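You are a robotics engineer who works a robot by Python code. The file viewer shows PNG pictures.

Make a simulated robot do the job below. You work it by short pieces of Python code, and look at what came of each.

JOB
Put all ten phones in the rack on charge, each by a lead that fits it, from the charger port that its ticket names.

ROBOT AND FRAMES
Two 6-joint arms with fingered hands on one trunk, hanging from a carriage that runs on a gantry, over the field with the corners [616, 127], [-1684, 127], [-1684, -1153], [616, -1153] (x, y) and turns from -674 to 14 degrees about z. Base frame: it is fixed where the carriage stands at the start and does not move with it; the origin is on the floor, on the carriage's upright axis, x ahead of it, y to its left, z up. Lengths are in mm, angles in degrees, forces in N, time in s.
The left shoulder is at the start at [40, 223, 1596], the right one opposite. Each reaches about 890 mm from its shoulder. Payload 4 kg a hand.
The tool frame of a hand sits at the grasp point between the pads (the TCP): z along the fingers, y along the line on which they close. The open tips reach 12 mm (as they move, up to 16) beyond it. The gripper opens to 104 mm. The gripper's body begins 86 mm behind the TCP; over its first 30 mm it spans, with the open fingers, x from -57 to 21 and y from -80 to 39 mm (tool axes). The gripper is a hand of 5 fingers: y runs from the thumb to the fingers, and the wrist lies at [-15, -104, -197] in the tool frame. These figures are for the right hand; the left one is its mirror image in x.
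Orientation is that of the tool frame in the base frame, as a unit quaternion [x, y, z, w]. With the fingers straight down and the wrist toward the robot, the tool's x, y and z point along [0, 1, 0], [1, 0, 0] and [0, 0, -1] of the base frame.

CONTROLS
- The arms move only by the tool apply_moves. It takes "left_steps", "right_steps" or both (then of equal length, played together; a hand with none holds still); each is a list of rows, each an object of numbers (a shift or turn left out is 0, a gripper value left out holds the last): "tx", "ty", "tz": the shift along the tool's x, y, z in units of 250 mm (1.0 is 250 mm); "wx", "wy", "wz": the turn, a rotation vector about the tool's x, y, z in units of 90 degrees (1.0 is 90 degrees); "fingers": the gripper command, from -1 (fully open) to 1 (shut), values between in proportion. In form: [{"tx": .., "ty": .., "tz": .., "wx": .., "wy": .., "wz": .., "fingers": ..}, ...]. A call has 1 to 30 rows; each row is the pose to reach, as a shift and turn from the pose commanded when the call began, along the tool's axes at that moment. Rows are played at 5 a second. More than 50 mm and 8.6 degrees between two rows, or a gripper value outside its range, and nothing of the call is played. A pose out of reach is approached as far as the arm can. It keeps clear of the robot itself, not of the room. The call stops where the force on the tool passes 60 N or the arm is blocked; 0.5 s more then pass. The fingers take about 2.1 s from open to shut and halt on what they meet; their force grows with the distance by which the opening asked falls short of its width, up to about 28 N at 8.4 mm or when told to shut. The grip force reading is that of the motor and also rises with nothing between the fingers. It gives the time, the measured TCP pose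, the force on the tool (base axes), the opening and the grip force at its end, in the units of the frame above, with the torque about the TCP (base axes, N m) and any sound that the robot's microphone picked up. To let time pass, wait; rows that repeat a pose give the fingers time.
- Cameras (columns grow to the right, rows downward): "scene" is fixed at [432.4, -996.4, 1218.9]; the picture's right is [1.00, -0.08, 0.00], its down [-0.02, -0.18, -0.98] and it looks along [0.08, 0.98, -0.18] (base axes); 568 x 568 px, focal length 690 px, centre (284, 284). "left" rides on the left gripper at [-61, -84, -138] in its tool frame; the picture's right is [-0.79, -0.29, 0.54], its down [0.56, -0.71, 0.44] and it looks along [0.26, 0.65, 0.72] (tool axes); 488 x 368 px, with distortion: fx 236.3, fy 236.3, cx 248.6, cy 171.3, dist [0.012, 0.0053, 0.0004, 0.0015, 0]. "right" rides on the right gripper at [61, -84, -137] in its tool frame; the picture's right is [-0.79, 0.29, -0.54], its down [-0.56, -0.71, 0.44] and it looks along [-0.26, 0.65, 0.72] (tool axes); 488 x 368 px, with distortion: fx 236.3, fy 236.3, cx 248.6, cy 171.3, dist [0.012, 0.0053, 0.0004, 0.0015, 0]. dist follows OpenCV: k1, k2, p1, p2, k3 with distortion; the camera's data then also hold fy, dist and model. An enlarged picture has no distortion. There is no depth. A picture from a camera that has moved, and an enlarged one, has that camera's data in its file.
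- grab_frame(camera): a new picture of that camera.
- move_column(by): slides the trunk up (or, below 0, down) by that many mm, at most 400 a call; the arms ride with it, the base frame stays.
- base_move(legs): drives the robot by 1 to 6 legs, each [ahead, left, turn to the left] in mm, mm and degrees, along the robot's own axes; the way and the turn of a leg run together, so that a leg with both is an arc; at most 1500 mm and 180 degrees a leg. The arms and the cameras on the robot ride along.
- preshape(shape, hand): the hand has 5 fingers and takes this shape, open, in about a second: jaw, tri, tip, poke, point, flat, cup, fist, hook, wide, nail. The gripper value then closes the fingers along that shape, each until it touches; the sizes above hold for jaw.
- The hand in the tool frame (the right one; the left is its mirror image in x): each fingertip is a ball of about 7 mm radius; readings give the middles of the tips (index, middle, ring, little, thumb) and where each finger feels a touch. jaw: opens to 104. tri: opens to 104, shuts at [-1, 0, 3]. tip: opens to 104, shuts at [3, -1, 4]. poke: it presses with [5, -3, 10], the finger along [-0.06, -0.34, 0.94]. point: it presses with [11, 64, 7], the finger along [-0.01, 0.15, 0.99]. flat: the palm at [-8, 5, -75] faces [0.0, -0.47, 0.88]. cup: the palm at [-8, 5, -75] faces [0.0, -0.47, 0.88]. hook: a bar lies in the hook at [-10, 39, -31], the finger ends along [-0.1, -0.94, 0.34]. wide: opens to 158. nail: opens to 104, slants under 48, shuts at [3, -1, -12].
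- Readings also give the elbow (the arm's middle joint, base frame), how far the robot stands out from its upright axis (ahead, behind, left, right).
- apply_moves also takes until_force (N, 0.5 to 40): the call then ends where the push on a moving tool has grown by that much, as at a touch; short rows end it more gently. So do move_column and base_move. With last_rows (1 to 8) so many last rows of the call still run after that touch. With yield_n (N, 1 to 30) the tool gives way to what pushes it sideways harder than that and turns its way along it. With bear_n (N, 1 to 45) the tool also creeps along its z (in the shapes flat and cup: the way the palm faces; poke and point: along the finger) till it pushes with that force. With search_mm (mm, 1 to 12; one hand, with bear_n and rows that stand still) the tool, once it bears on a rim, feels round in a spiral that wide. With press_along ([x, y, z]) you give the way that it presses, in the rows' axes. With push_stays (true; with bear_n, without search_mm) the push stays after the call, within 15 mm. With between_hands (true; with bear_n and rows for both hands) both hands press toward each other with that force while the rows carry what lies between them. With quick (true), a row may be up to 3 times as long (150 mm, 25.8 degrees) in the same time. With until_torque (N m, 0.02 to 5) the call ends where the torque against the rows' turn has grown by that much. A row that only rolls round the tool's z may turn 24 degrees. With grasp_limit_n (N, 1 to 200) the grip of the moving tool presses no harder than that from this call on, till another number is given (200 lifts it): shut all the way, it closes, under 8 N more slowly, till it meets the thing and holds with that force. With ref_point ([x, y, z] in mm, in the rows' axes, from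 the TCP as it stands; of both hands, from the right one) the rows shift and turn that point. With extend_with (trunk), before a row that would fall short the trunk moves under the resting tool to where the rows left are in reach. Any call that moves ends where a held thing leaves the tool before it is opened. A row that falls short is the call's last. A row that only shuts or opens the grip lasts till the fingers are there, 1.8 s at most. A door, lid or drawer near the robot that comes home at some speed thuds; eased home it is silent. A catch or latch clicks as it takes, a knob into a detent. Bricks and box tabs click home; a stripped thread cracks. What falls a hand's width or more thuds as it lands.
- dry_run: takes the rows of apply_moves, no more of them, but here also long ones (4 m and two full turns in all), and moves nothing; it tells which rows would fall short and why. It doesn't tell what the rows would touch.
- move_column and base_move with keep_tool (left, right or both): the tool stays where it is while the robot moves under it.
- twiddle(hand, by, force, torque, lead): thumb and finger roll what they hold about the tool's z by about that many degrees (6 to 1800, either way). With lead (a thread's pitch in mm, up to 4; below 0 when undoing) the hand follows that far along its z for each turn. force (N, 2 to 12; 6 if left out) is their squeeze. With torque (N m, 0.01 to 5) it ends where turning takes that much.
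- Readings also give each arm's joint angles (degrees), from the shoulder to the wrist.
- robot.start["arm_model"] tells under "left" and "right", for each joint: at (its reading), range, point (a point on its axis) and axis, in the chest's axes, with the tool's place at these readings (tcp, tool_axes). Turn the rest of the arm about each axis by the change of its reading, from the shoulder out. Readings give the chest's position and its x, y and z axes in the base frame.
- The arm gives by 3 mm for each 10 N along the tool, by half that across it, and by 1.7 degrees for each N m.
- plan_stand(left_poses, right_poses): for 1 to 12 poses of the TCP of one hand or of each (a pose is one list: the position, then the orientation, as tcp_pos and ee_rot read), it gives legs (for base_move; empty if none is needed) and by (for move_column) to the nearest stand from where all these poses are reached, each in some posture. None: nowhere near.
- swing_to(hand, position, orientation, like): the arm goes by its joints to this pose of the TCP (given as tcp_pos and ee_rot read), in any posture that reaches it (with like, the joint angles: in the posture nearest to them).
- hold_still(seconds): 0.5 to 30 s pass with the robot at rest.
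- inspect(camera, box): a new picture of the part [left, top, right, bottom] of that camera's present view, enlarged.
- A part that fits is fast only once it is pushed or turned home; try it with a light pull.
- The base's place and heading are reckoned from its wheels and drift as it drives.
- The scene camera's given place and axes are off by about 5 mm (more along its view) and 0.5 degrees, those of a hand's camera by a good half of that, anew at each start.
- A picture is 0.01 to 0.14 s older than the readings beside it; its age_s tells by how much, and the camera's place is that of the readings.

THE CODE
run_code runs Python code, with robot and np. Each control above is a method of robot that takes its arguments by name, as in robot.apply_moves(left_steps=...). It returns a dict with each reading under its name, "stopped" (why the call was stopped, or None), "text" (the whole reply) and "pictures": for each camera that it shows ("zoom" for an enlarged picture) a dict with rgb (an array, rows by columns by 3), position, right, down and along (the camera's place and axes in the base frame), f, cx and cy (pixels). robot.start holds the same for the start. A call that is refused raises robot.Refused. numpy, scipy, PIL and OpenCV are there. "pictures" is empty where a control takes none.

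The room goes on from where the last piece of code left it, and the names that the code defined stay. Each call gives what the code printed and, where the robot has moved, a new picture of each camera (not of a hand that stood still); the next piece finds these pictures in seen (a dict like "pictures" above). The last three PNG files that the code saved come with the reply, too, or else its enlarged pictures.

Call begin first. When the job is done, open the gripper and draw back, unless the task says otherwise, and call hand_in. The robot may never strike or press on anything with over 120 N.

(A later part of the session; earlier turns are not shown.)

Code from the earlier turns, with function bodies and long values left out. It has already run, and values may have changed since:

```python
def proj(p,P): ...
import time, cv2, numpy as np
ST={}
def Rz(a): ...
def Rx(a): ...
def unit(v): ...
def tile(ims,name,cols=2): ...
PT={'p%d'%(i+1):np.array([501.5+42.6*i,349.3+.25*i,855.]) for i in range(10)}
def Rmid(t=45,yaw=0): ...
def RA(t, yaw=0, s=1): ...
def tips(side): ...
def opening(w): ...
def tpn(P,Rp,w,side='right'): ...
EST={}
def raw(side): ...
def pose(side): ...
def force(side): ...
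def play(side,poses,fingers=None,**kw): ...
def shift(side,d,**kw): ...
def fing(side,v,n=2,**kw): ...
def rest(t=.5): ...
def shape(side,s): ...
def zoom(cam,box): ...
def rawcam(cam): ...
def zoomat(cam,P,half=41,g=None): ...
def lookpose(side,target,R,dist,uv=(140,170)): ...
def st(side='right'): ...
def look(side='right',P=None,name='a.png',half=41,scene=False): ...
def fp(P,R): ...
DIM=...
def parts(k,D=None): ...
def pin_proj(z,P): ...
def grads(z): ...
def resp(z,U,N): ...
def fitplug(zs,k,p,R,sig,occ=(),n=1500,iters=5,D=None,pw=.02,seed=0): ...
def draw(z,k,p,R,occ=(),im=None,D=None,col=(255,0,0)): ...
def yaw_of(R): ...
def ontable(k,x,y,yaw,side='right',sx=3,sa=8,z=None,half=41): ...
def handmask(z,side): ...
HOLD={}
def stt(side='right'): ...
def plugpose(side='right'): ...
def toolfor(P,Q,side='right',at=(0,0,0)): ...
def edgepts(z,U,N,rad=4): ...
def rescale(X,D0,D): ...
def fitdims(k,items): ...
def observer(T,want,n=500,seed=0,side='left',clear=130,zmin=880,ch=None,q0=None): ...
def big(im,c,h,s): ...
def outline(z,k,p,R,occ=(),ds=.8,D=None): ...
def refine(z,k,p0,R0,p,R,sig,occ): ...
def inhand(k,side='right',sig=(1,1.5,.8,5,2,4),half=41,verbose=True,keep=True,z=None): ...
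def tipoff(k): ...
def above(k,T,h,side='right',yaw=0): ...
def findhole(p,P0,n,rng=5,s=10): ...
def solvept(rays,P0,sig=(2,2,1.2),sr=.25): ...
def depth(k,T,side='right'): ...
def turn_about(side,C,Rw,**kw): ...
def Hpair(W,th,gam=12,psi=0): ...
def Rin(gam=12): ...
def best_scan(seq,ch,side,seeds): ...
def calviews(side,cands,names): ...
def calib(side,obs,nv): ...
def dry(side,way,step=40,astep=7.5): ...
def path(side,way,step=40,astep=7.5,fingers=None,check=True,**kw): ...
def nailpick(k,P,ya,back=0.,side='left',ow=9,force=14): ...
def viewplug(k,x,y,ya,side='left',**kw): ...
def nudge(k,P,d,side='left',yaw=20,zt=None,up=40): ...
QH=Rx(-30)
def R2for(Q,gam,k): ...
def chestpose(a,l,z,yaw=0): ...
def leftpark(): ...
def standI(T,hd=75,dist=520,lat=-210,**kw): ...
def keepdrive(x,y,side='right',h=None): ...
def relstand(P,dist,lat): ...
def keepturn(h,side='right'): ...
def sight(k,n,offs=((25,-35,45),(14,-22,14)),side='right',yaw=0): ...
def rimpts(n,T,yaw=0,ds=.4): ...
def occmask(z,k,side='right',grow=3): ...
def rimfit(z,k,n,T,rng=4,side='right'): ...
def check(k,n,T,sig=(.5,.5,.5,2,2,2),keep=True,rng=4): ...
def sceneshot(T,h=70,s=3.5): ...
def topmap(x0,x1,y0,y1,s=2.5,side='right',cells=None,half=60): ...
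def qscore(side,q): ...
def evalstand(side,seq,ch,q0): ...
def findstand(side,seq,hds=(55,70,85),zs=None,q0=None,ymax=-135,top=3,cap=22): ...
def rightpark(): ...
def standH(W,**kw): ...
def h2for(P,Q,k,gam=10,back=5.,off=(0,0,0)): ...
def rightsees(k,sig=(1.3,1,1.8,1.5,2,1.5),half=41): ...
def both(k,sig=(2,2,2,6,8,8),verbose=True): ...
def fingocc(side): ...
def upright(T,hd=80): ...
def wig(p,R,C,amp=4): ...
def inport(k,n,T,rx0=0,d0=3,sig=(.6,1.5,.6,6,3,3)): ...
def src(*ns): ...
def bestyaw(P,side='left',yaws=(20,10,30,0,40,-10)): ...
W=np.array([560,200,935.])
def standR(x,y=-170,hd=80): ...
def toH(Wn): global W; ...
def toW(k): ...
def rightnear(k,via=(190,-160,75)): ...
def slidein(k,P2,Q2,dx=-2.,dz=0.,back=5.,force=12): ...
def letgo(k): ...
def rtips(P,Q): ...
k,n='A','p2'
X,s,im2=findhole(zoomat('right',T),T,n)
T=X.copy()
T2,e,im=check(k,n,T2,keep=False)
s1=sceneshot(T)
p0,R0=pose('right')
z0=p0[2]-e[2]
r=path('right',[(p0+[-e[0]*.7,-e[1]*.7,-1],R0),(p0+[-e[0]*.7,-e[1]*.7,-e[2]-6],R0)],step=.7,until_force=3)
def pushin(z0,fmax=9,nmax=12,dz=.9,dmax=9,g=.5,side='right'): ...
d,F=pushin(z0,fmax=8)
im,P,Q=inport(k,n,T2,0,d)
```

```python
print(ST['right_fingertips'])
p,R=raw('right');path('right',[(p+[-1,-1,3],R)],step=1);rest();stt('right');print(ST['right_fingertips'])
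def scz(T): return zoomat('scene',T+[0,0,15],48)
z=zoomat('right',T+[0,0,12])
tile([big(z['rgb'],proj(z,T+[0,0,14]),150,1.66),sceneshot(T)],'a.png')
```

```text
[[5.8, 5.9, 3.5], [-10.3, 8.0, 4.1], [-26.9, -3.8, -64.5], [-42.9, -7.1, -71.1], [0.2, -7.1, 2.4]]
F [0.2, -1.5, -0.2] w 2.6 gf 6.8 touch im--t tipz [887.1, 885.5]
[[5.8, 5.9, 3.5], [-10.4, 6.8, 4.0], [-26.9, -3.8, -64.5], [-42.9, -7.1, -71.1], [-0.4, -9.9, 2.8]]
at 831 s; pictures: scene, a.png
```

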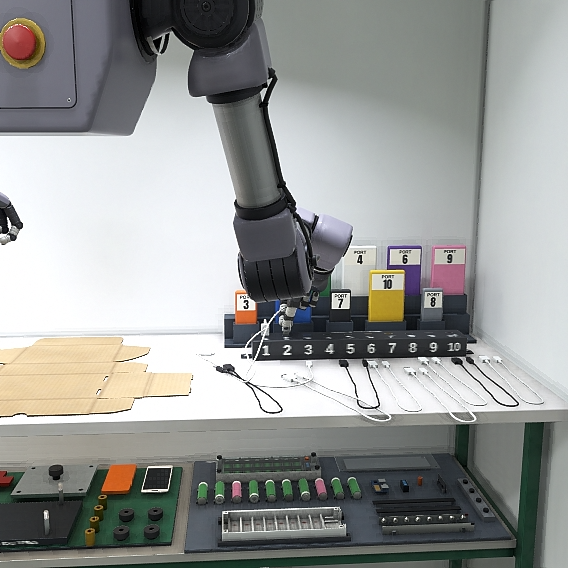

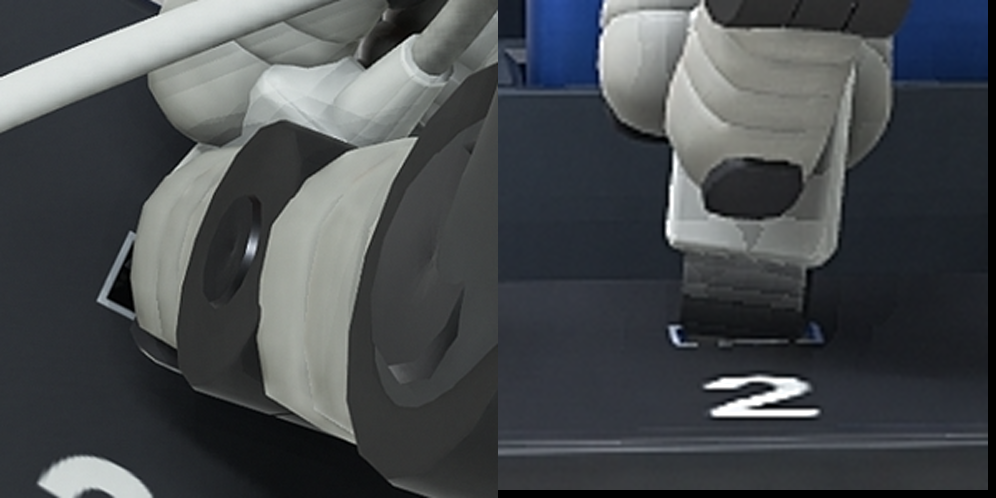

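```python
shift('right',[0,0,25],step=6);stt('right')
P,Q=plugpose();path('right',[toolfor(np.array([570,215,935.]),Rx(-90))],step=20);stt('right')
keepturn(55)
P,Q=plugpose();keepdrive(*relstand(P,560,-160))
path('right',[toolfor(P+[-8,-20,0],Rx(-55)),toolfor(W,QH)],astep=5);stt('right')
c=np.array([W[0],W[1],0])-Rz(55)@[571,24,0];keepdrive(c[0],c[1])
print(ST['right_fingertips'])
HL=HOLD['left']
path('left',[toolfor(W+[-40,30,70],QH,'left'),toolfor(W+QH@[-4,22,18],QH,'left')]);rest()
tile(both('A',sig=(2.5,2.5,2.5,10,15,10)),'a.png')
```

```text
F [0.3, -0.6, -0.2] w 2.6 gf 6.9 touch im--t tipz [912.4, 910.8]
F [0.2, -0.1, 0.3] w 2.2 gf 6.9 touch im--t tipz [941.6, 940.1]
F [-0.6, 0.3, -0.2] w 3.3 gf 7.0 touch im--t tipz [944.8, 931.9]
[[5.8, 5.9, 3.5], [-9.5, 8.2, 4.2], [-26.9, -3.8, -64.5], [-42.9, -7.1, -71.1], [0.4, -7.5, 1.8]]
L 0.70 [ 2.23  0.11 -0.95 -5.97 19.46  7.39] R 0.42 [-1.38 -0.21  0.5  -1.35  1.07 -0.87] tips in plug [[-10.7, -5.4, 2.3], [2.0, -3.3, 11.0], [-0.0, -4.6, -7.6]]
at 853 s; pictures: scene, right, left, a.png
```

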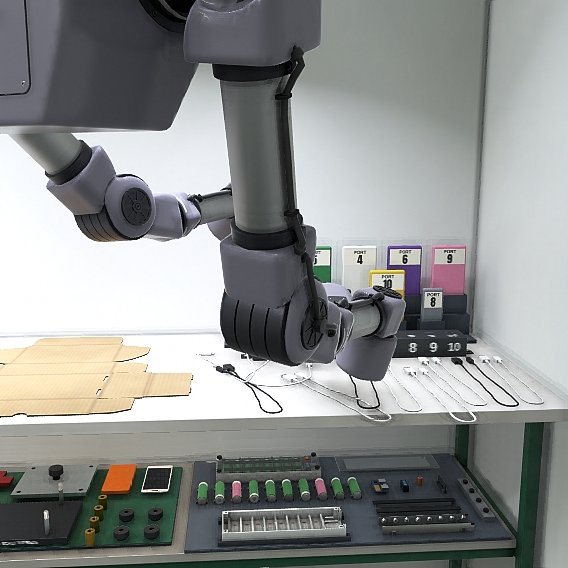

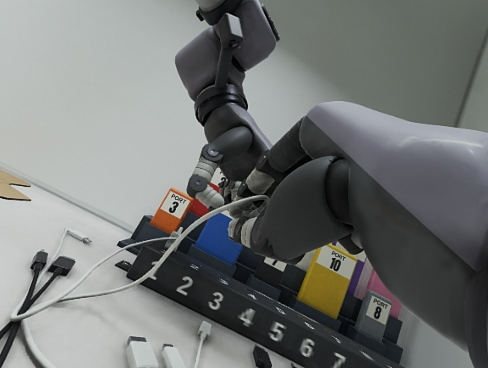

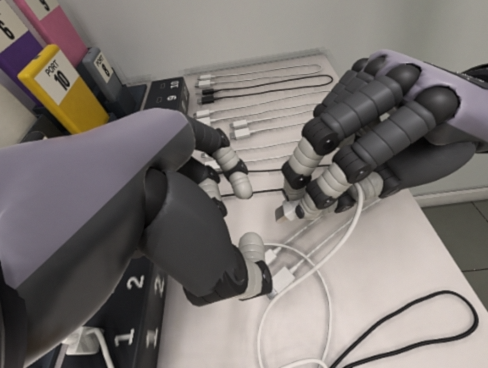

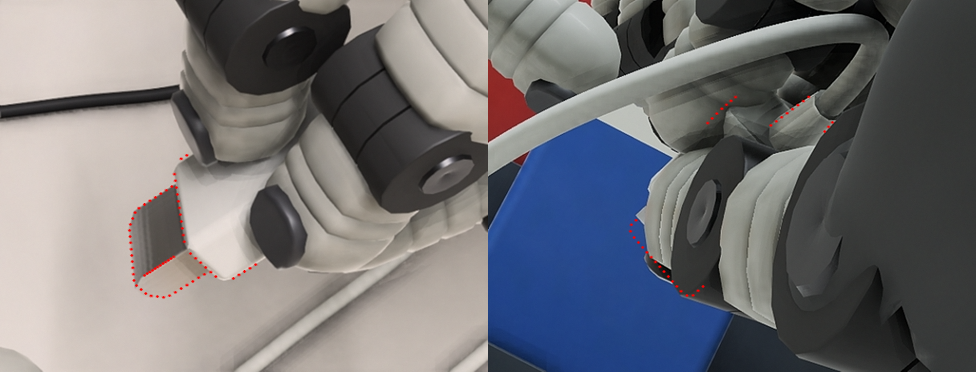

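```python
path('right',[toolfor(W,QH)],astep=4);rest()
i1=both('A',sig=(1.5,1.5,1.5,4,5,4))
P,Q=plugpose('right')
def leftnail(P,Q,k,fw=8.,up=4.2): return tpn(P+Q@[0,fw,up],Q@RA(0,0),DIM[k]['w'],'left')
p,R=leftnail(P,Q,'A');path('left',[(p+Q@[0,12,8],R)],step=8);rest()
i2=both('A',sig=(1.5,1.5,1.5,3,3,3))
P,Q=plugpose('right');print([(Q.T@(t-P)).round(1) for t in tips('left')])
tile(i1+i2,'a.png')
```

```text
L 0.73 [ 0.49  0.33 -1.2   2.44 -1.21  1.51] R 0.40 [ 0.49  0.43 -2.82  0.29  0.61  0.11] tips in plug [[-11.4, -5.3, 6.6], [1.4, -3.1, 15.0], [-0.9, -5.3, -3.4]]
L 0.72 [ 0.06  0.92  1.85  0.55 -1.49 -0.32] R 0.46 [-0.12  0.44 -1.5   1.09  0.19  0.16] tips in plug [[-11.3, -6.5, 6.7], [1.7, -4.1, 14.8], [-0.9, -6.8, -3.6]]
[array([20.2, 19.5, 12.3]), array([-20.4,  17.3,  13.1])]
at 857 s; pictures: scene, right, left, a.png
```

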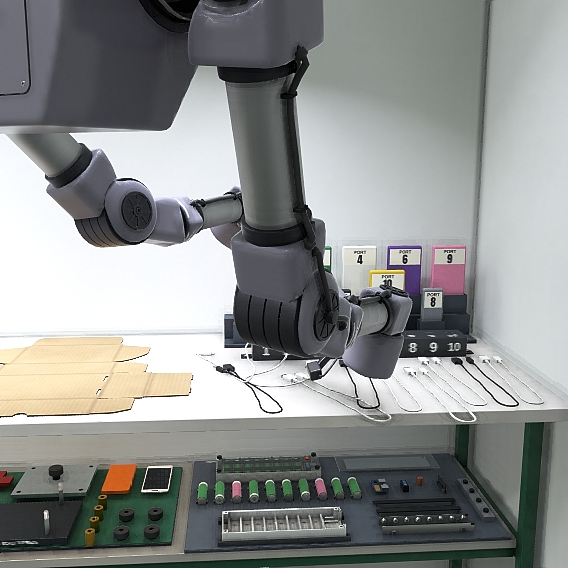

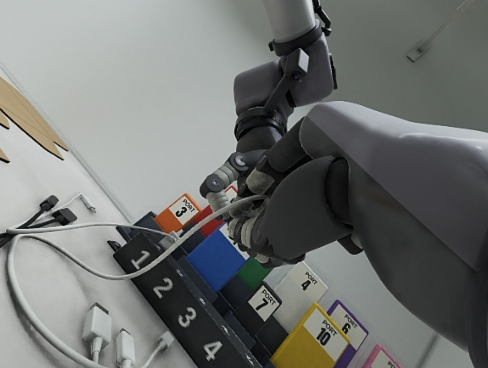

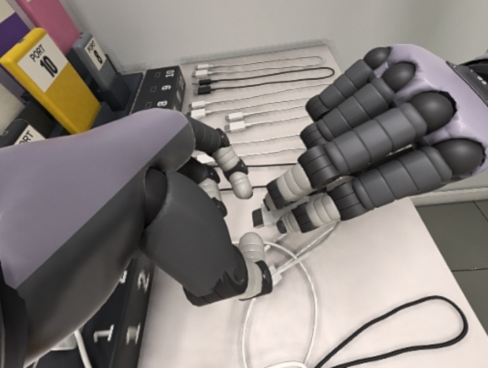

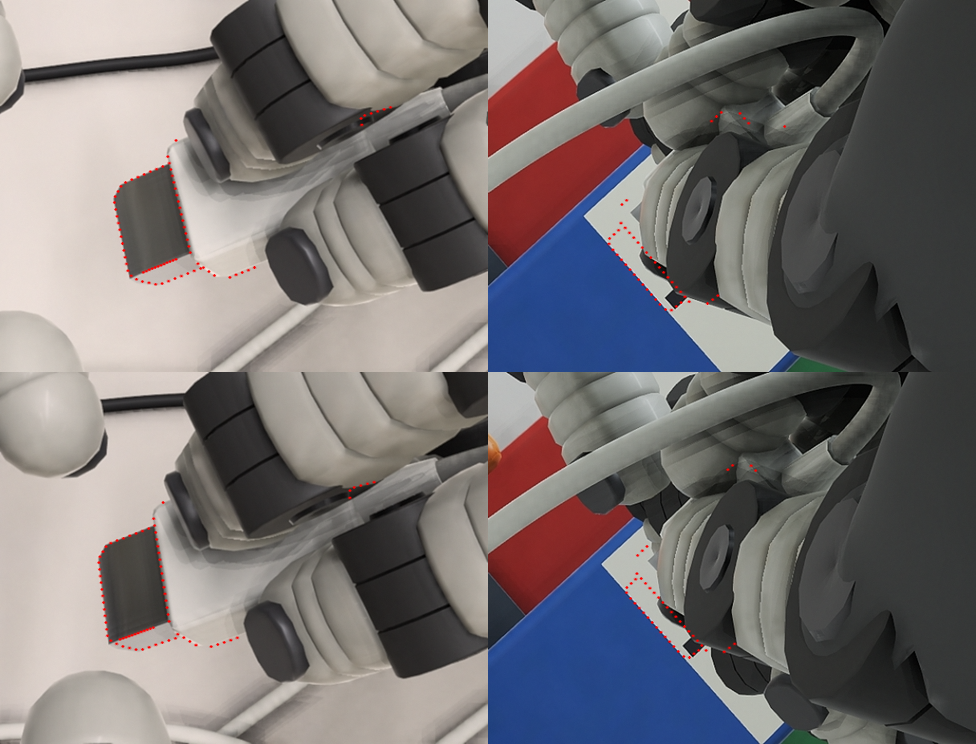

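```python
def leftfit(k,pair=(1,4),sig=(1.5,1.5,.4,4,4,4),zoff=0.):
    P,Q=plugpose('right');zl=zoomat('left',P+Q@[0,4,0]);handmask(zl,'left');occ=fingocc('right')+fingocc('left')
    p,R=pose('right');f=np.array(ST['right_fingertips'])@R.T+p;m=f[list(pair)].mean(0)
    d=unit(P-zl['position']);P=P+d*((m-P)@Q[:,2]+zoff)/(d@Q[:,2])
    P1,Q1,s,dd=fitplug([zl],k,P,Q,sig,occ,n=3000);P1,Q1,dd,sd,fr=refine(zl,k,P,Q,P1,Q1,sig,occ)
    HOLD['right']=(R.T@(P1-p),R.T@Q1);print('L %.2f'%s,dd,'rtips',rtips(P1,Q1).tolist());return draw(zl,k,P1,Q1,occ)
i1=leftfit('A');P,Q=plugpose('right')
p,R=leftnail(P,Q,'A',up=3.8);path('left',[(p+Q@[0,8,2],R),(p,R)],step=3,until_force=2);rest();stt('left')
i2=leftfit('A');P,Q=plugpose('right');print([(Q.T@(t-P)).round(1) for t in tips('left')])
tile([i1,i2],'a.png')
```

```text
L 0.72 [ 0.9  -0.14 -0.26 -2.12  0.95 -1.03] rtips [[-9.3, -4.5, 1.0], [3.5, -2.1, 9.4], [1.2, -4.2, -9.0]]
F [-0.9, -0.2, 0.4] w 27.2 gf 0.1 touch None tipz [936.8, 937.4]
L 0.74 [ 1.35 -0.18 -0.09 -0.95 -0.53  1.05] rtips [[-10.6, -4.0, 1.0], [2.3, -2.1, 9.3], [-0.2, -3.8, -9.2]]
[array([19. ,  8.5,  3.7]), array([-21.6,   7.2,   4. ])]
at 859 s; pictures: scene, left, a.png
```

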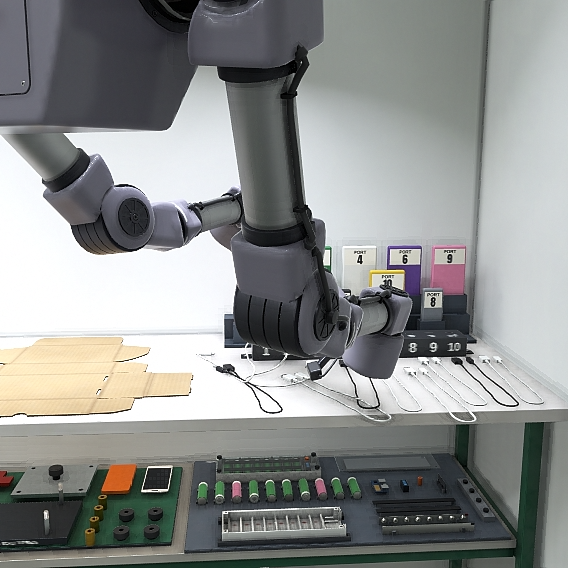

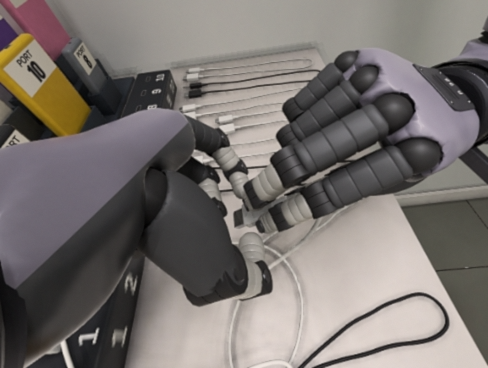

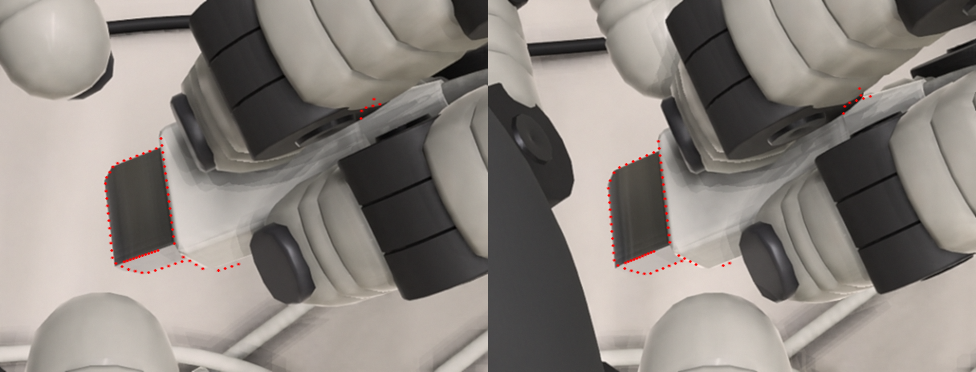

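```python
shift('left',Q@[1.2,0,0])
fing('left',1,n=4,grasp_limit_n=6);stt('left');fing('left',1,n=3,grasp_limit_n=14);stt('left')
print([(Q.T@(t-P)).round(1) for t in tips('left')])
p,R=pose('left');HOLD['left']=(R.T@(P-p),R.T@Q)
fing('right',opening(18),n=4);stt('left')
shift('right',Q@[0,-20,0]);p,R=pose('right');path('right',[h2for(P,Q,'A',off=(20,-55,0))]);rest()
z,i1=inhand('A','left',sig=(1.5,1.5,1,5,4,4));P2,Q2,i2=rightsees('A');print([(Q2.T@(t-P2)).round(1) for t in tips('left')])
tile([i1,i2],'a.png')
```

```text
F [1.5, 1.3, 0.6] w 11.4 gf 5.8 touch i---t tipz [937.0, 936.0]
F [1.5, -1.3, 0.1] w 10.1 gf 14.1 touch i---t tipz [937.0, 936.0]
[array([12.2,  7.7,  3.7]), array([-15. ,   8.9,   3.5])]
F [0.2, -0.3, 0.6] w 10.0 gf 14.1 touch i---t tipz [935.8, 936.0]
fit 0.46 moved [-0.45  1.33 -1.85  0.29  3.14  0.08] sd [0.3 0.3 0.5 0.4 0.8 0.3] tips in plug [11.7  6.7  5. ] [-14.8   7.6   4.5]
R sees 0.63 [-1.16 -0.04  1.88  0.24  0.29 -0.56]
[array([12.8,  6.9,  3.2]), array([-13.7,   7.5,   2.5])]
at 867 s; pictures: scene, right, left, a.png
```

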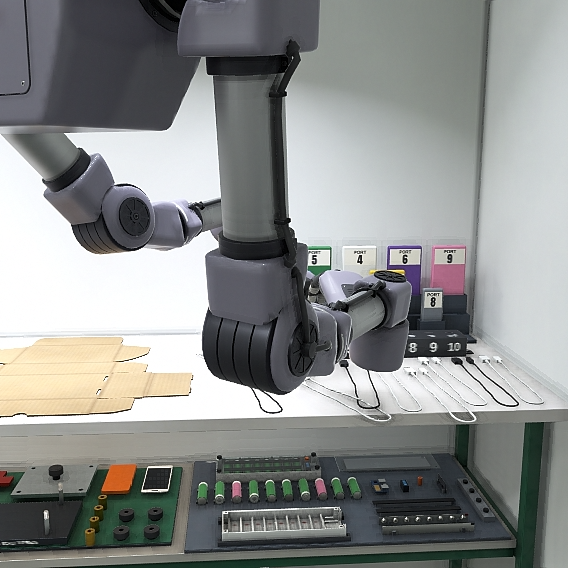

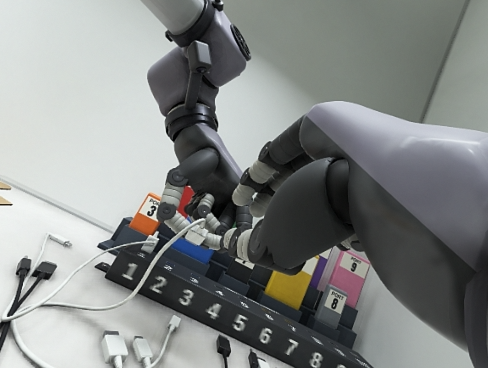

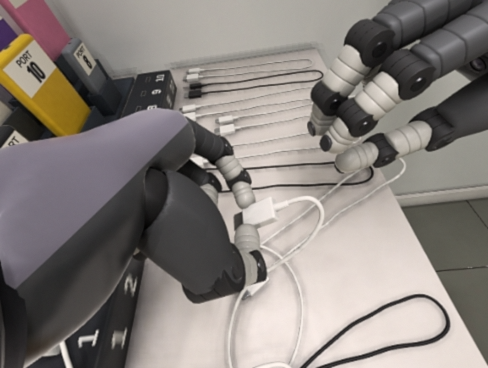

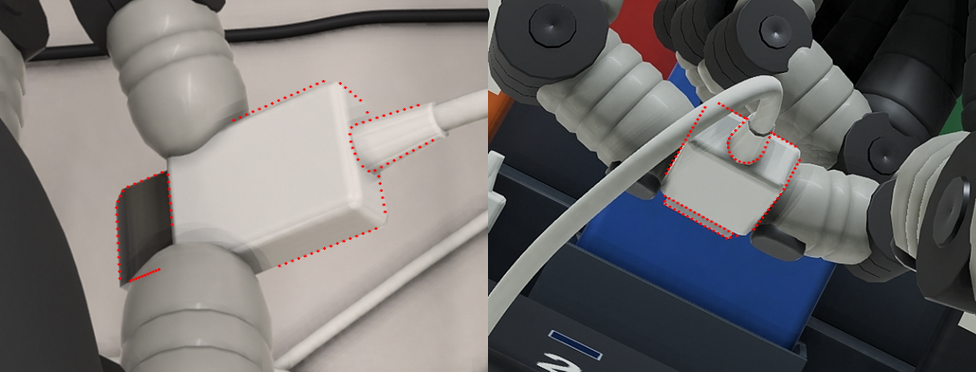

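```python
shape('right','nail');fing('right',opening(18));print(ST['right_fingertips'])
def h3for(P,Q,k,gam=5,back=8.,off=(0,0,0)):
    return tpn(P+Q@(np.array([0,-back,0])+off),Q@Rz(gam)@Rmid(90),DIM[k]['t'],'right')
def rt2(P,Q): return [(Q.T@(t-P)).round(1).tolist() for t in tips('right')]
path('right',[h3for(P2,Q2,'A',off=(40,-40,0)),h3for(P2,Q2,'A',off=(40,-12,0))]);rest()
P3,Q3,i1=rightsees('A',sig=(1.5,1,2,1.5,2,1.5))
r=path('right',[h3for(P3,Q3,'A',off=(0,-8,0)),h3for(P3,Q3,'A')],step=5,until_force=3);rest();stt('right');print(r['stopped'],rt2(P3,Q3))
P4,Q4,i2=rightsees('A',sig=(1.5,1,2,1.5,2,1.5));print(rt2(P4,Q4))
z,i3=inhand('A','left',keep=False)
tile([i1,i2,i3],'a.png')
```

```text
[[7.0, 13.8, -11.4], [-10.3, -3.6, -47.0], [-26.2, -7.2, -56.5], [-42.1, -10.1, -61.8], [-0.7, -18.4, -13.2]]
R sees 0.68 [-0.51  0.62  3.82  0.36 -1.18  0.04]
F [0.8, -0.2, 0.3] w 17.6 gf 0.1 touch None tipz [956.1, 927.8]
None [[0.8, -8.6, 15.9], [-2.1, -8.1, -16.0]]
R sees 0.65 [ 0.06  0.36  1.95  0.26 -0.38 -1.57]
[[0.0, -8.4, 18.0], [-2.4, -7.9, -13.9]]
fit 0.59 moved [-0.03 -0.03 -0.68  1.96  0.65  0.32] sd [0.2 0.2 0.4 0.4 0.8 0.3] tips in plug [11.7  6.9  5.6] [-14.8   7.9   4.8]
at 875 s; pictures: scene, right, a.png
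```

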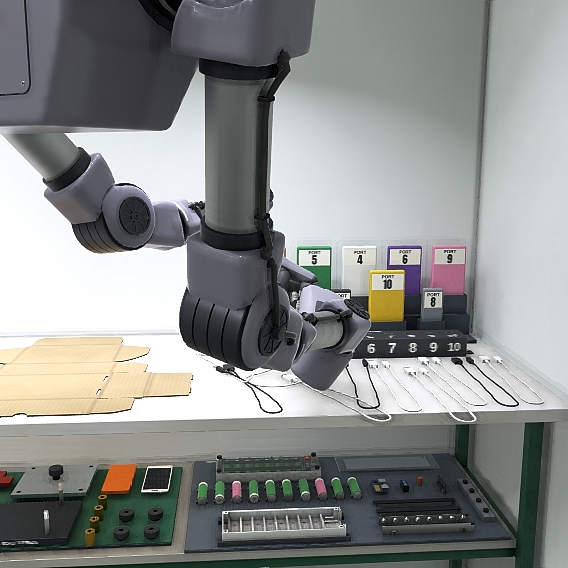

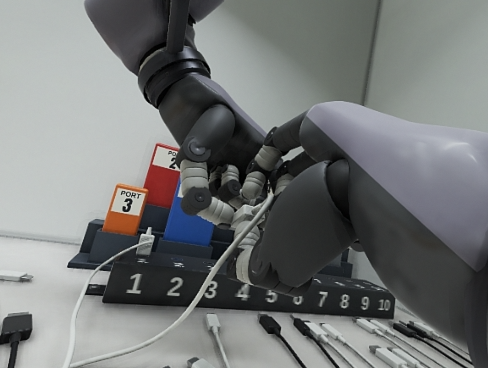

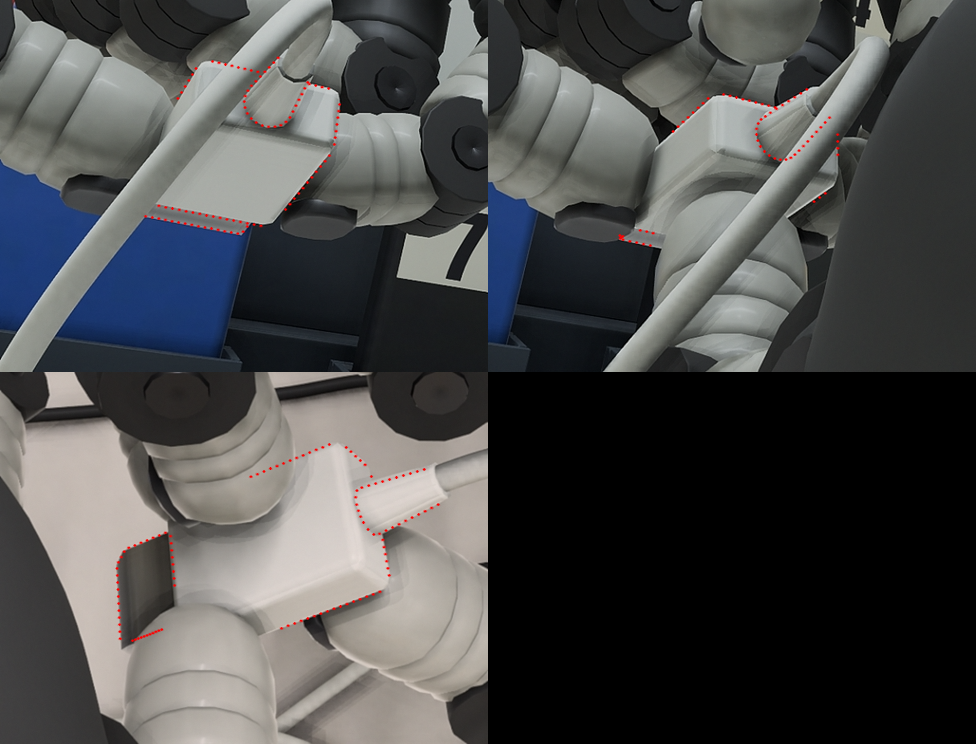

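```python
path('right',[h3for(P4,Q4,'A',off=(0.5,0,0))],step=3);rest();print(rt2(P4,Q4))
for f in(6,14,24):
    fing('right',1,n=4,grasp_limit_n=f);stt('right');print(rt2(P4,Q4),ST['right_fingertips'][0],ST['right_fingertips'][4])
P5,Q5,i2=rightsees('A',sig=(1.5,1,2,3,3,3));print(rt2(P5,Q5))
z,i3=inhand('A','left',keep=False)
tile([i2,i3],'a.png')
```

```text
[[1.2, -8.7, 16.0], [-1.6, -8.2, -15.8]]
F [-0.1, 1.1, 0.3] w 4.1 gf 3.3 touch i---t tipz [948.4, 929.9]
[[-0.5, -8.0, 9.2], [0.1, -7.6, -11.6]] [6.8, 7.4, -11.9] [0.2, -12.4, -12.6]
F [-0.9, 0.7, 0.5] w 4.3 gf 6.4 touch i---t tipz [947.6, 930.6]
[[0.7, -8.1, 8.2], [0.3, -7.7, -10.9]] [5.4, 6.8, -12.2] [0.2, -11.6, -12.6]
F [0.0, 0.1, 0.3] w 3.2 gf 10.5 touch i---t tipz [947.6, 930.6]
[[0.7, -8.1, 8.2], [0.3, -7.7, -10.9]] [5.4, 6.8, -12.2] [0.2, -11.6, -12.6]
R sees 0.67 [ 0.07  0.3   1.5  -0.39  0.7  -2.25]
[[0.8, -8.1, 8.4], [0.8, -7.4, -10.7]]
fit 0.53 moved [-0.77 -0.6   0.75 -0.47 -0.19  0.61] sd [0.2 0.2 0.4 0.4 0.7 0.3] tips in plug [12.6  7.2  4.3] [-13.9   8.3   3.9]
at 880 s; pictures: scene, right, a.png
```

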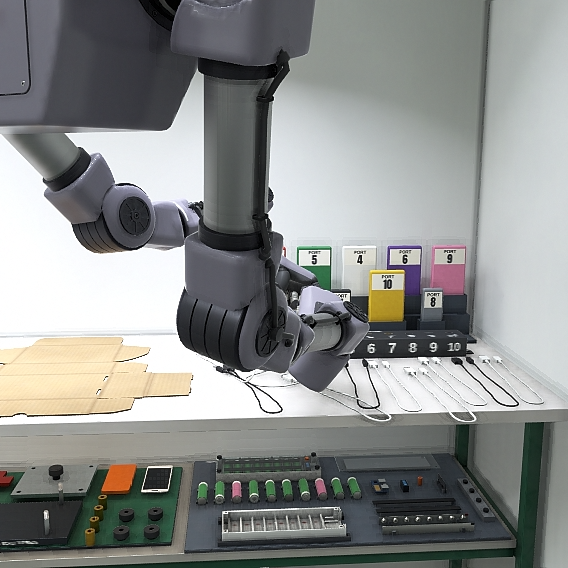

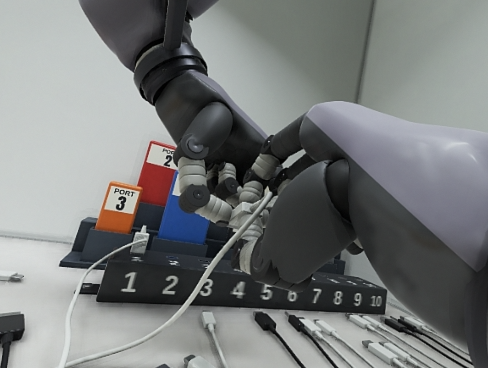

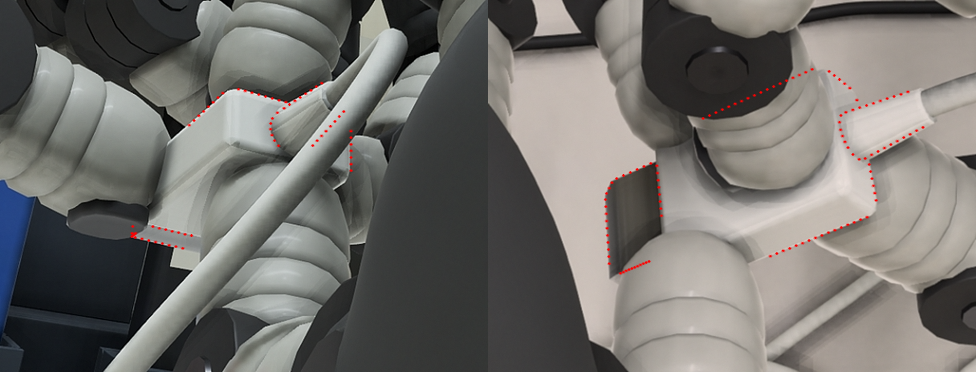

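```python
p,R=pose('right');HOLD['right']=(R.T@(P5-p),R.T@Q5)
fing('left',opening(21),n=4);stt('right');print(ST['right_fingertips'][0],ST['right_fingertips'][4])
i1=both('A')
fing('right',1,n=6,grasp_limit_n=200);stt('right');print(ST['right_fingertips'][0],ST['right_fingertips'][4])
rest(1.5);stt('right')
i2=both('A')
tile(i1+i2,'a.png')
```

```text
F [0.2, 0.0, 0.1] w 3.1 gf 10.3 touch i---t tipz [947.6, 930.5]
[5.4, 6.8, -12.2] [0.2, -11.6, -12.6]
L 0.75 [-0.69 -1.07 -0.51 -0.47  0.16  2.94] R 0.65 [ 0.18  0.33  0.04  0.38  0.15 -1.07] tips in plug [[1.0, -7.4, 8.9], [16.0, -52.1, -6.1], [1.1, -6.7, -10.2]]
F [-0.1, 0.0, 0.0] w 3.0 gf 12.4 touch i---t tipz [947.6, 930.5]
[5.4, 6.8, -12.2] [0.2, -11.6, -12.6]
F [0.0, -0.3, -1.1] w 3.0 gf 12.6 touch i---t tipz [947.6, 930.5]
L 0.76 [-0.27 -0.45 -0.08 -0.24  0.4   0.69] R 0.67 [ 0.21 -0.12 -0.19  0.25 -0.36  0.84] tips in plug [[0.9, -6.9, 9.2], [14.7, -51.9, -5.8], [1.0, -6.2, -10.0]]
at 885 s; pictures: scene, left, a.png
```

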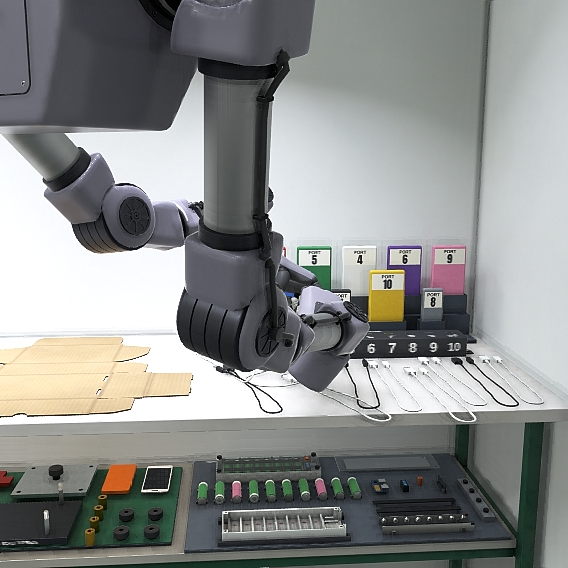

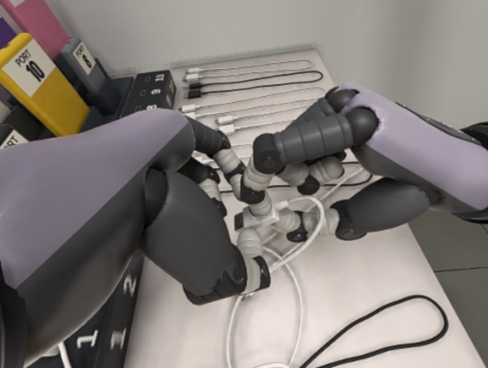

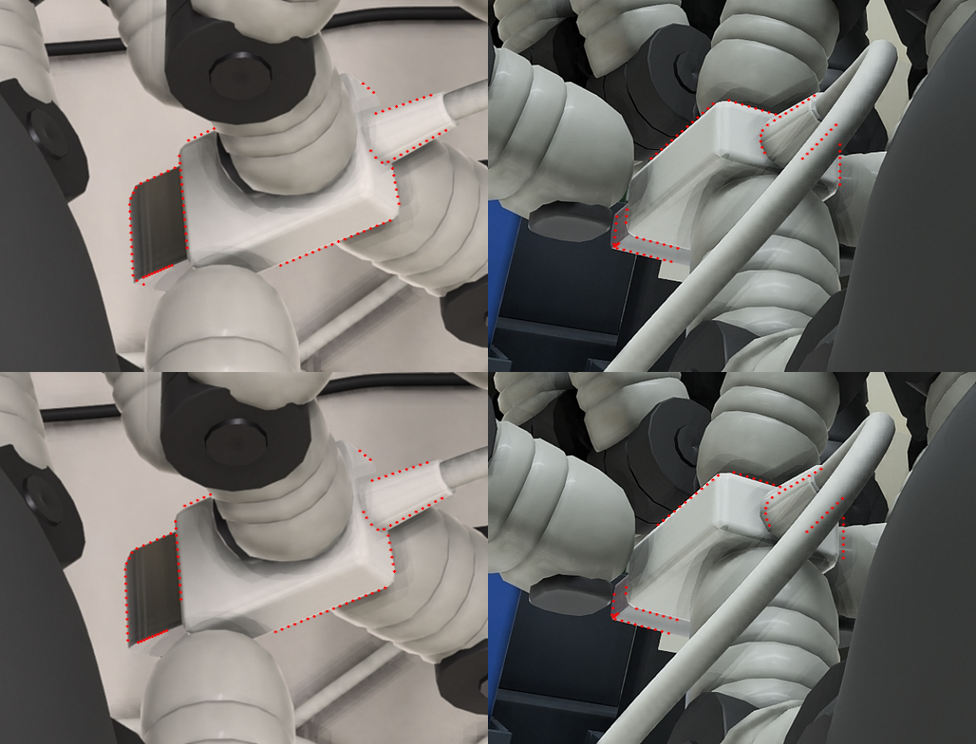

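```python
def leftaway(k):
    fing('left',opening(DIM[k]['w']+12));P,Q=plugpose('right');shift('left',Q@[-4,25,4]);shift('left',Q@[-10,15,15])
def hover(k,n,dx=20,dy=-25,h=25):
    T=PT[n].copy()
    leftpark();upright(T)
    P,Q=plugpose()
    if T[2]+h+25>P[2]: path('right',[toolfor(np.array([P[0],P[1],T[2]+h+30]),Q)])
    keepdrive(T[0]-350,-165)
    P,Q=plugpose();path('right',[above(k,np.array([T[0]+dx,P[1],T[2]]),max(50,h)),above(k,T+[dx,dy,0],h)]);rest()
    z,im=inhand(k,sig=(.7,.7,.7,3,2,2))
    X,s,im2=findhole(zoomat('right',T),T,n);print(X,round(s,2),X-T)
    return X,s,[im,im2]
leftaway('A');i0=both('A')
X,s,ims=hover('A','p2')
tile(i0+ims,'a.png')
```

```text
L 0.70 [-1.42 -0.71  0.34  0.49  1.35 -0.24] R 0.62 [ 1.22 -0.16 -0.86 -0.03 -0.41 -0.74] tips in plug [[1.2, -6.0, 9.7], [16.0, -50.9, -4.6], [1.6, -5.4, -9.4]]
fit 0.56 moved [-0.37  0.72  0.06 -1.09 -1.23 -1.95] sd [0.2 0.5 0.3 0.3 1.  0.3] tips in plug [ 1.4 -6.9  9.2] [ 1.7 -6.7 -8.7]
[543.3  350.68 861.7 ] 0.81 [-0.75 -0.45  0.  ]
at 908 s; pictures: scene, right, left, a.png
```

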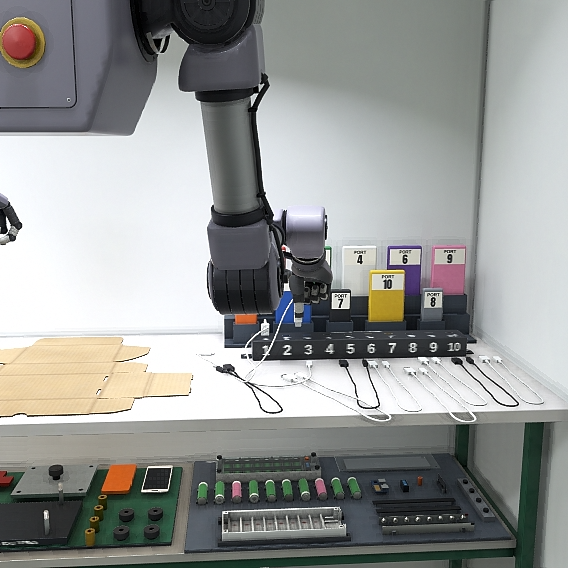

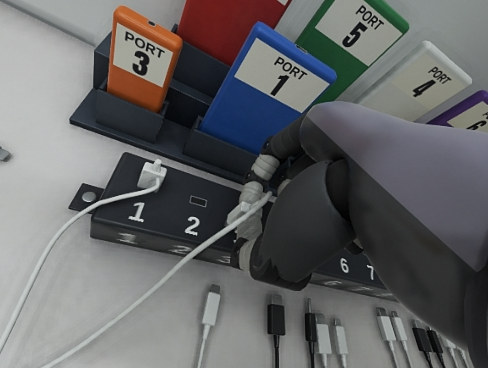

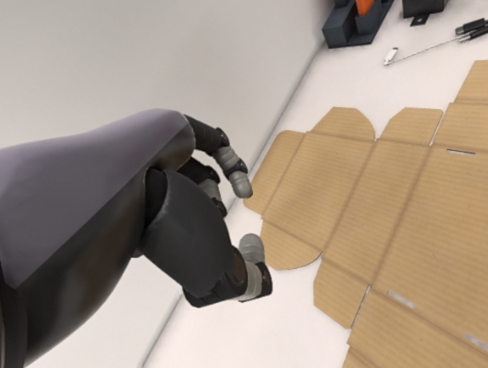

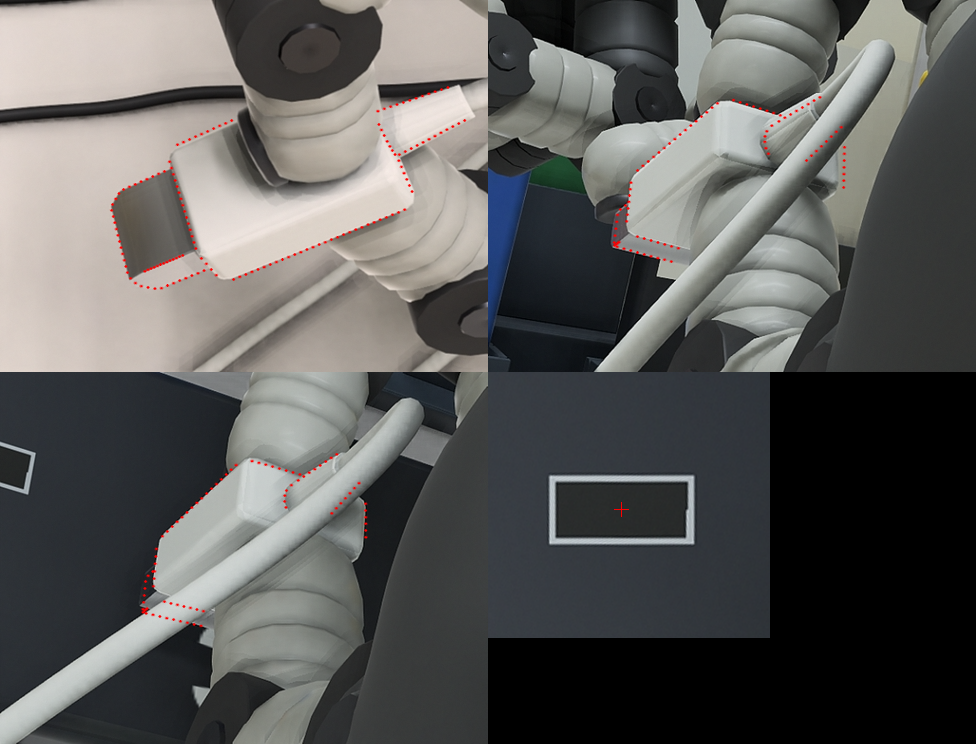

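```python
k,n='A','p2';T=X.copy()
path('right',[above(k,T,18),above(k,T,4)],step=10);rest()
T2,e,im=check(k,n,T)
path('right',[above(k,T2,2.5)],step=2);rest()
T2,e,im2=check(k,n,T2)
tile([im2,sceneshot(T)],'a.png')
```

```text
plugfit 0.57 rim 0.49 vis 0.43 T [544.25 350.73 861.7 ] tip-T [-0.99  0.97  3.06] tilt [ 0.8 -0.3 -2.8]
plugfit 0.62 rim 0.55 vis 0.46 T [544.2  351.03 861.7 ] tip-T [-0.38 -0.05  2.25] tilt [-0.1  0.5 -2. ]
at 911 s; pictures: scene, right, a.png
```

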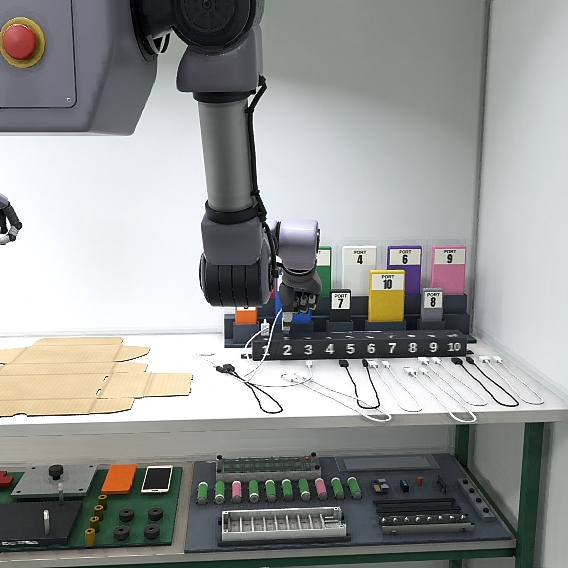

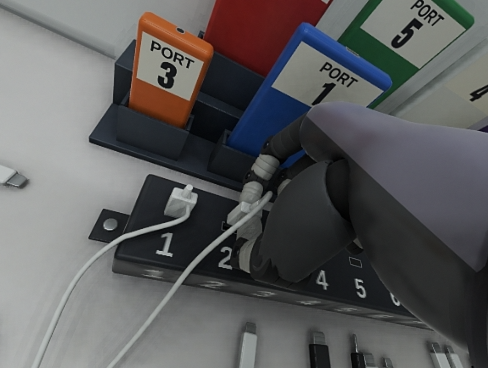

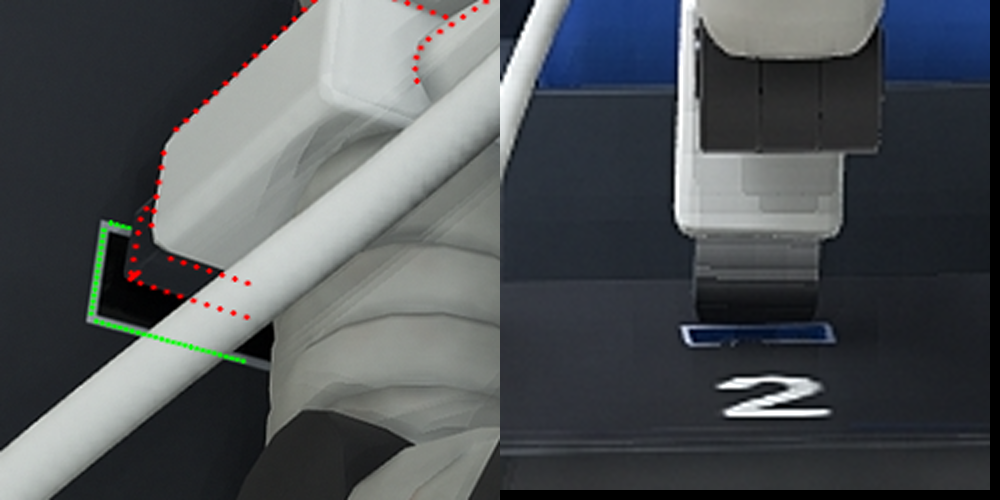

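```python
path('right',[above(k,T2,2.)],step=2);rest()
T2,e,im2=check(k,n,T2)
p0,R0=pose('right');z0=p0[2]-e[2]
shift('right',[-e[0],-e[1],-e[2]+.5],step=1)
def pushin(z0,fmax=9,nmax=16,dz=.9,dmax=9,g=.3,side='right',ff=(0,0)):
    p,R=pose(side);c=p.copy();F=np.zeros(3)
    for i in range(nmax):
        dd=lambda f:np.clip(g*np.sign(f)*max(abs(f)-.6,0),-.8,.8)
        c=c+[dd(F[0]),dd(F[1]),-dz]
        r=play(side,[(c+np.r_[np.array(ff)*max(F[2],0),0],R)]*3);F=force(side)
        q=raw(side)[0];d=z0-q[2];print('%d c'%i,(c-p).round(1),'meas',(q-p).round(1),'depth %.1f'%d,'F',np.round(F,1))
        if F[2]>fmax or d>dmax: break
    return d,F
d,F=pushin(z0,fmax=5.5)
im,P,Q=inport(k,n,T2,0,d)
tile([im,sceneshot(T)],'a.png')
```

```text
plugfit 0.61 rim 0.57 vis 0.46 T [544.45 351.33 861.7 ] tip-T [-0.09 -0.31  1.31] tilt [-0.2  0.1 -0.7]
0 c [ 0.   0.  -0.9] meas [-0.4  0.7 -2. ] depth 1.7 F [-0.1 -2.5  1.2]
1 c [ 0.  -0.6 -1.8] meas [-0.3  0.2 -2.5] depth 2.2 F [ 0.2 -1.7  2.2]
2 c [ 0.  -0.9 -2.7] meas [-0.2  0.1 -2.6] depth 2.3 F [-0.6 -1.2  3.1]
3 c [ 0.  -1.1 -3.6] meas [ 0.1 -1.1 -2.7] depth 2.4 F [-0.7 -1.1  4.9]
4 c [-0.  -1.2 -4.5] meas [ 0.2 -1.3 -2.8] depth 2.5 F [ 0.1 -0.8  4.1]
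5 c [-0.  -1.3 -5.4] meas [ 0.2 -1.  -3.2] depth 2.9 F [-1.  -1.7  6.7]
rim 0.62 fit 0.60 tip [ 0.76  0.15 -1.84] tilt [-0.5  0.1  0.1]
at 917 s; pictures: scene, right, a.png
```

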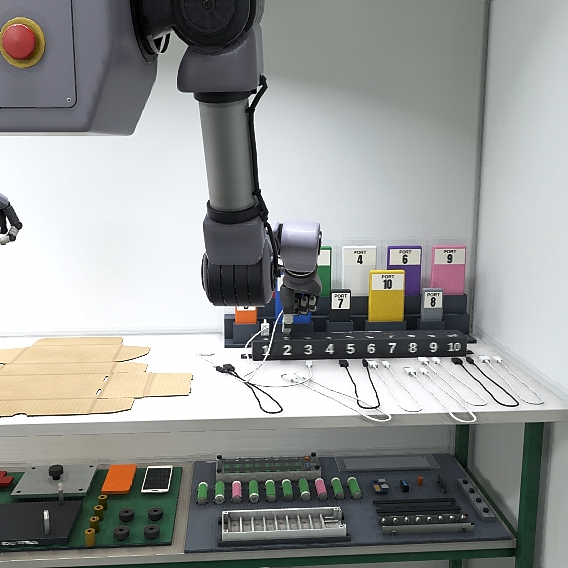

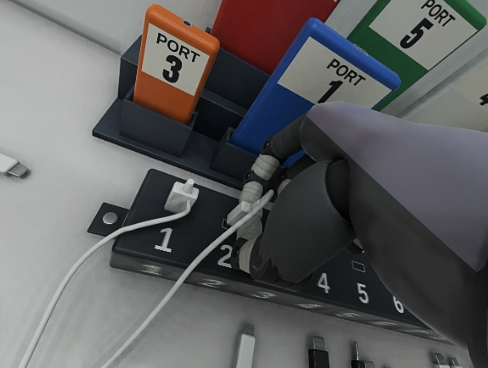

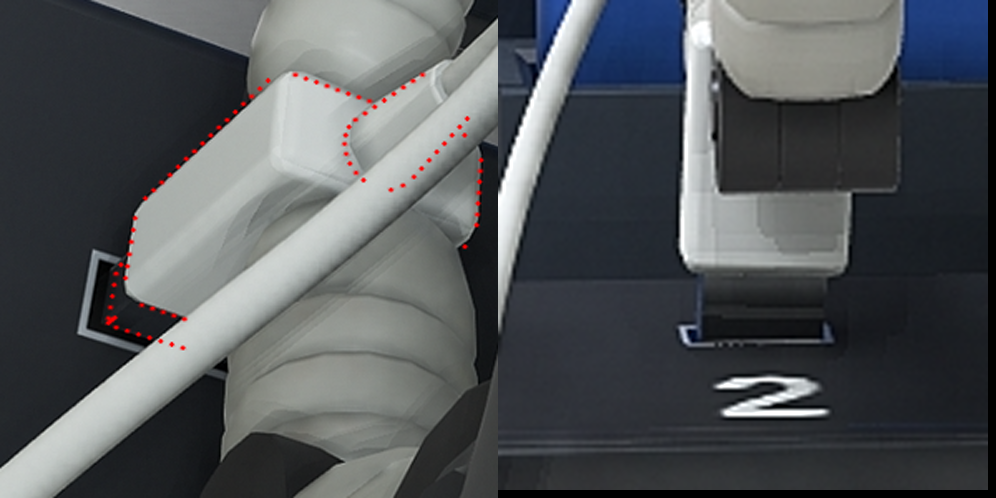

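```python
print(EST['right'] if isinstance(EST['right'],dict) else '')
def cmdloop(c0,R,steps,z0,side='right'):
    for s in steps:
        c=c0+s;r=play(side,[(c,R)]*3);F=force(side);q=raw(side)[0]
        print('c',np.round(s,1),'meas',(q-c0).round(1),'depth %.1f'%(z0-q[2]),'F',np.round(F,1),ST.get('heard') if 'heard' in r else '')
c0,R0=pose('right')
cmdloop(c0,R0,[(-.5,-.5,0),(-1,-1,0),(-1,-1.5,-.7),(-1,-2,-1.4),(-1,-2.3,-2.1)],z0)
im,P,Q=inport(k,n,T2,0,3)
tile([im,sceneshot(T)],'a.png')
```

```text
{'p': array([548.01, 352.27, 872.01]), 'R': array([[-0.98,  0.19, -0.1 ],
       [ 0.19,  0.98,  0.05],
       [ 0.1 ,  0.03, -0.99]]), 'v': np.float64(0.10844826809236313), 'lastcam': array([549.61, 353.89, 874.72]), 'free': np.False_}
c [-0.5 -0.5  0. ] meas [-1.2  1.4  3. ] depth 2.1 F [-1.3 -1.3  5.7] 
c [-1 -1  0] meas [-1.5  0.9  3.2] depth 1.9 F [-0.3  0.5  3.2] 
c [-1.  -1.5 -0.7] meas [-1.6  0.9  3.1] depth 2.0 F [1.6 1.3 3.9] 
c [-1.  -2.  -1.4] meas [-1.6  0.9  2.9] depth 2.2 F [0.7 1.1 5.7] 
c [-1.  -2.3 -2.1] meas [-0.8  1.1  1.9] depth 3.2 F [1.2 1.9 6.5] 
rim 0.72 fit 0.64 tip [ 0.66  0.83 -2.99] tilt [1.3 0.2 3.5]
at 921 s; pictures: scene, a.png
```

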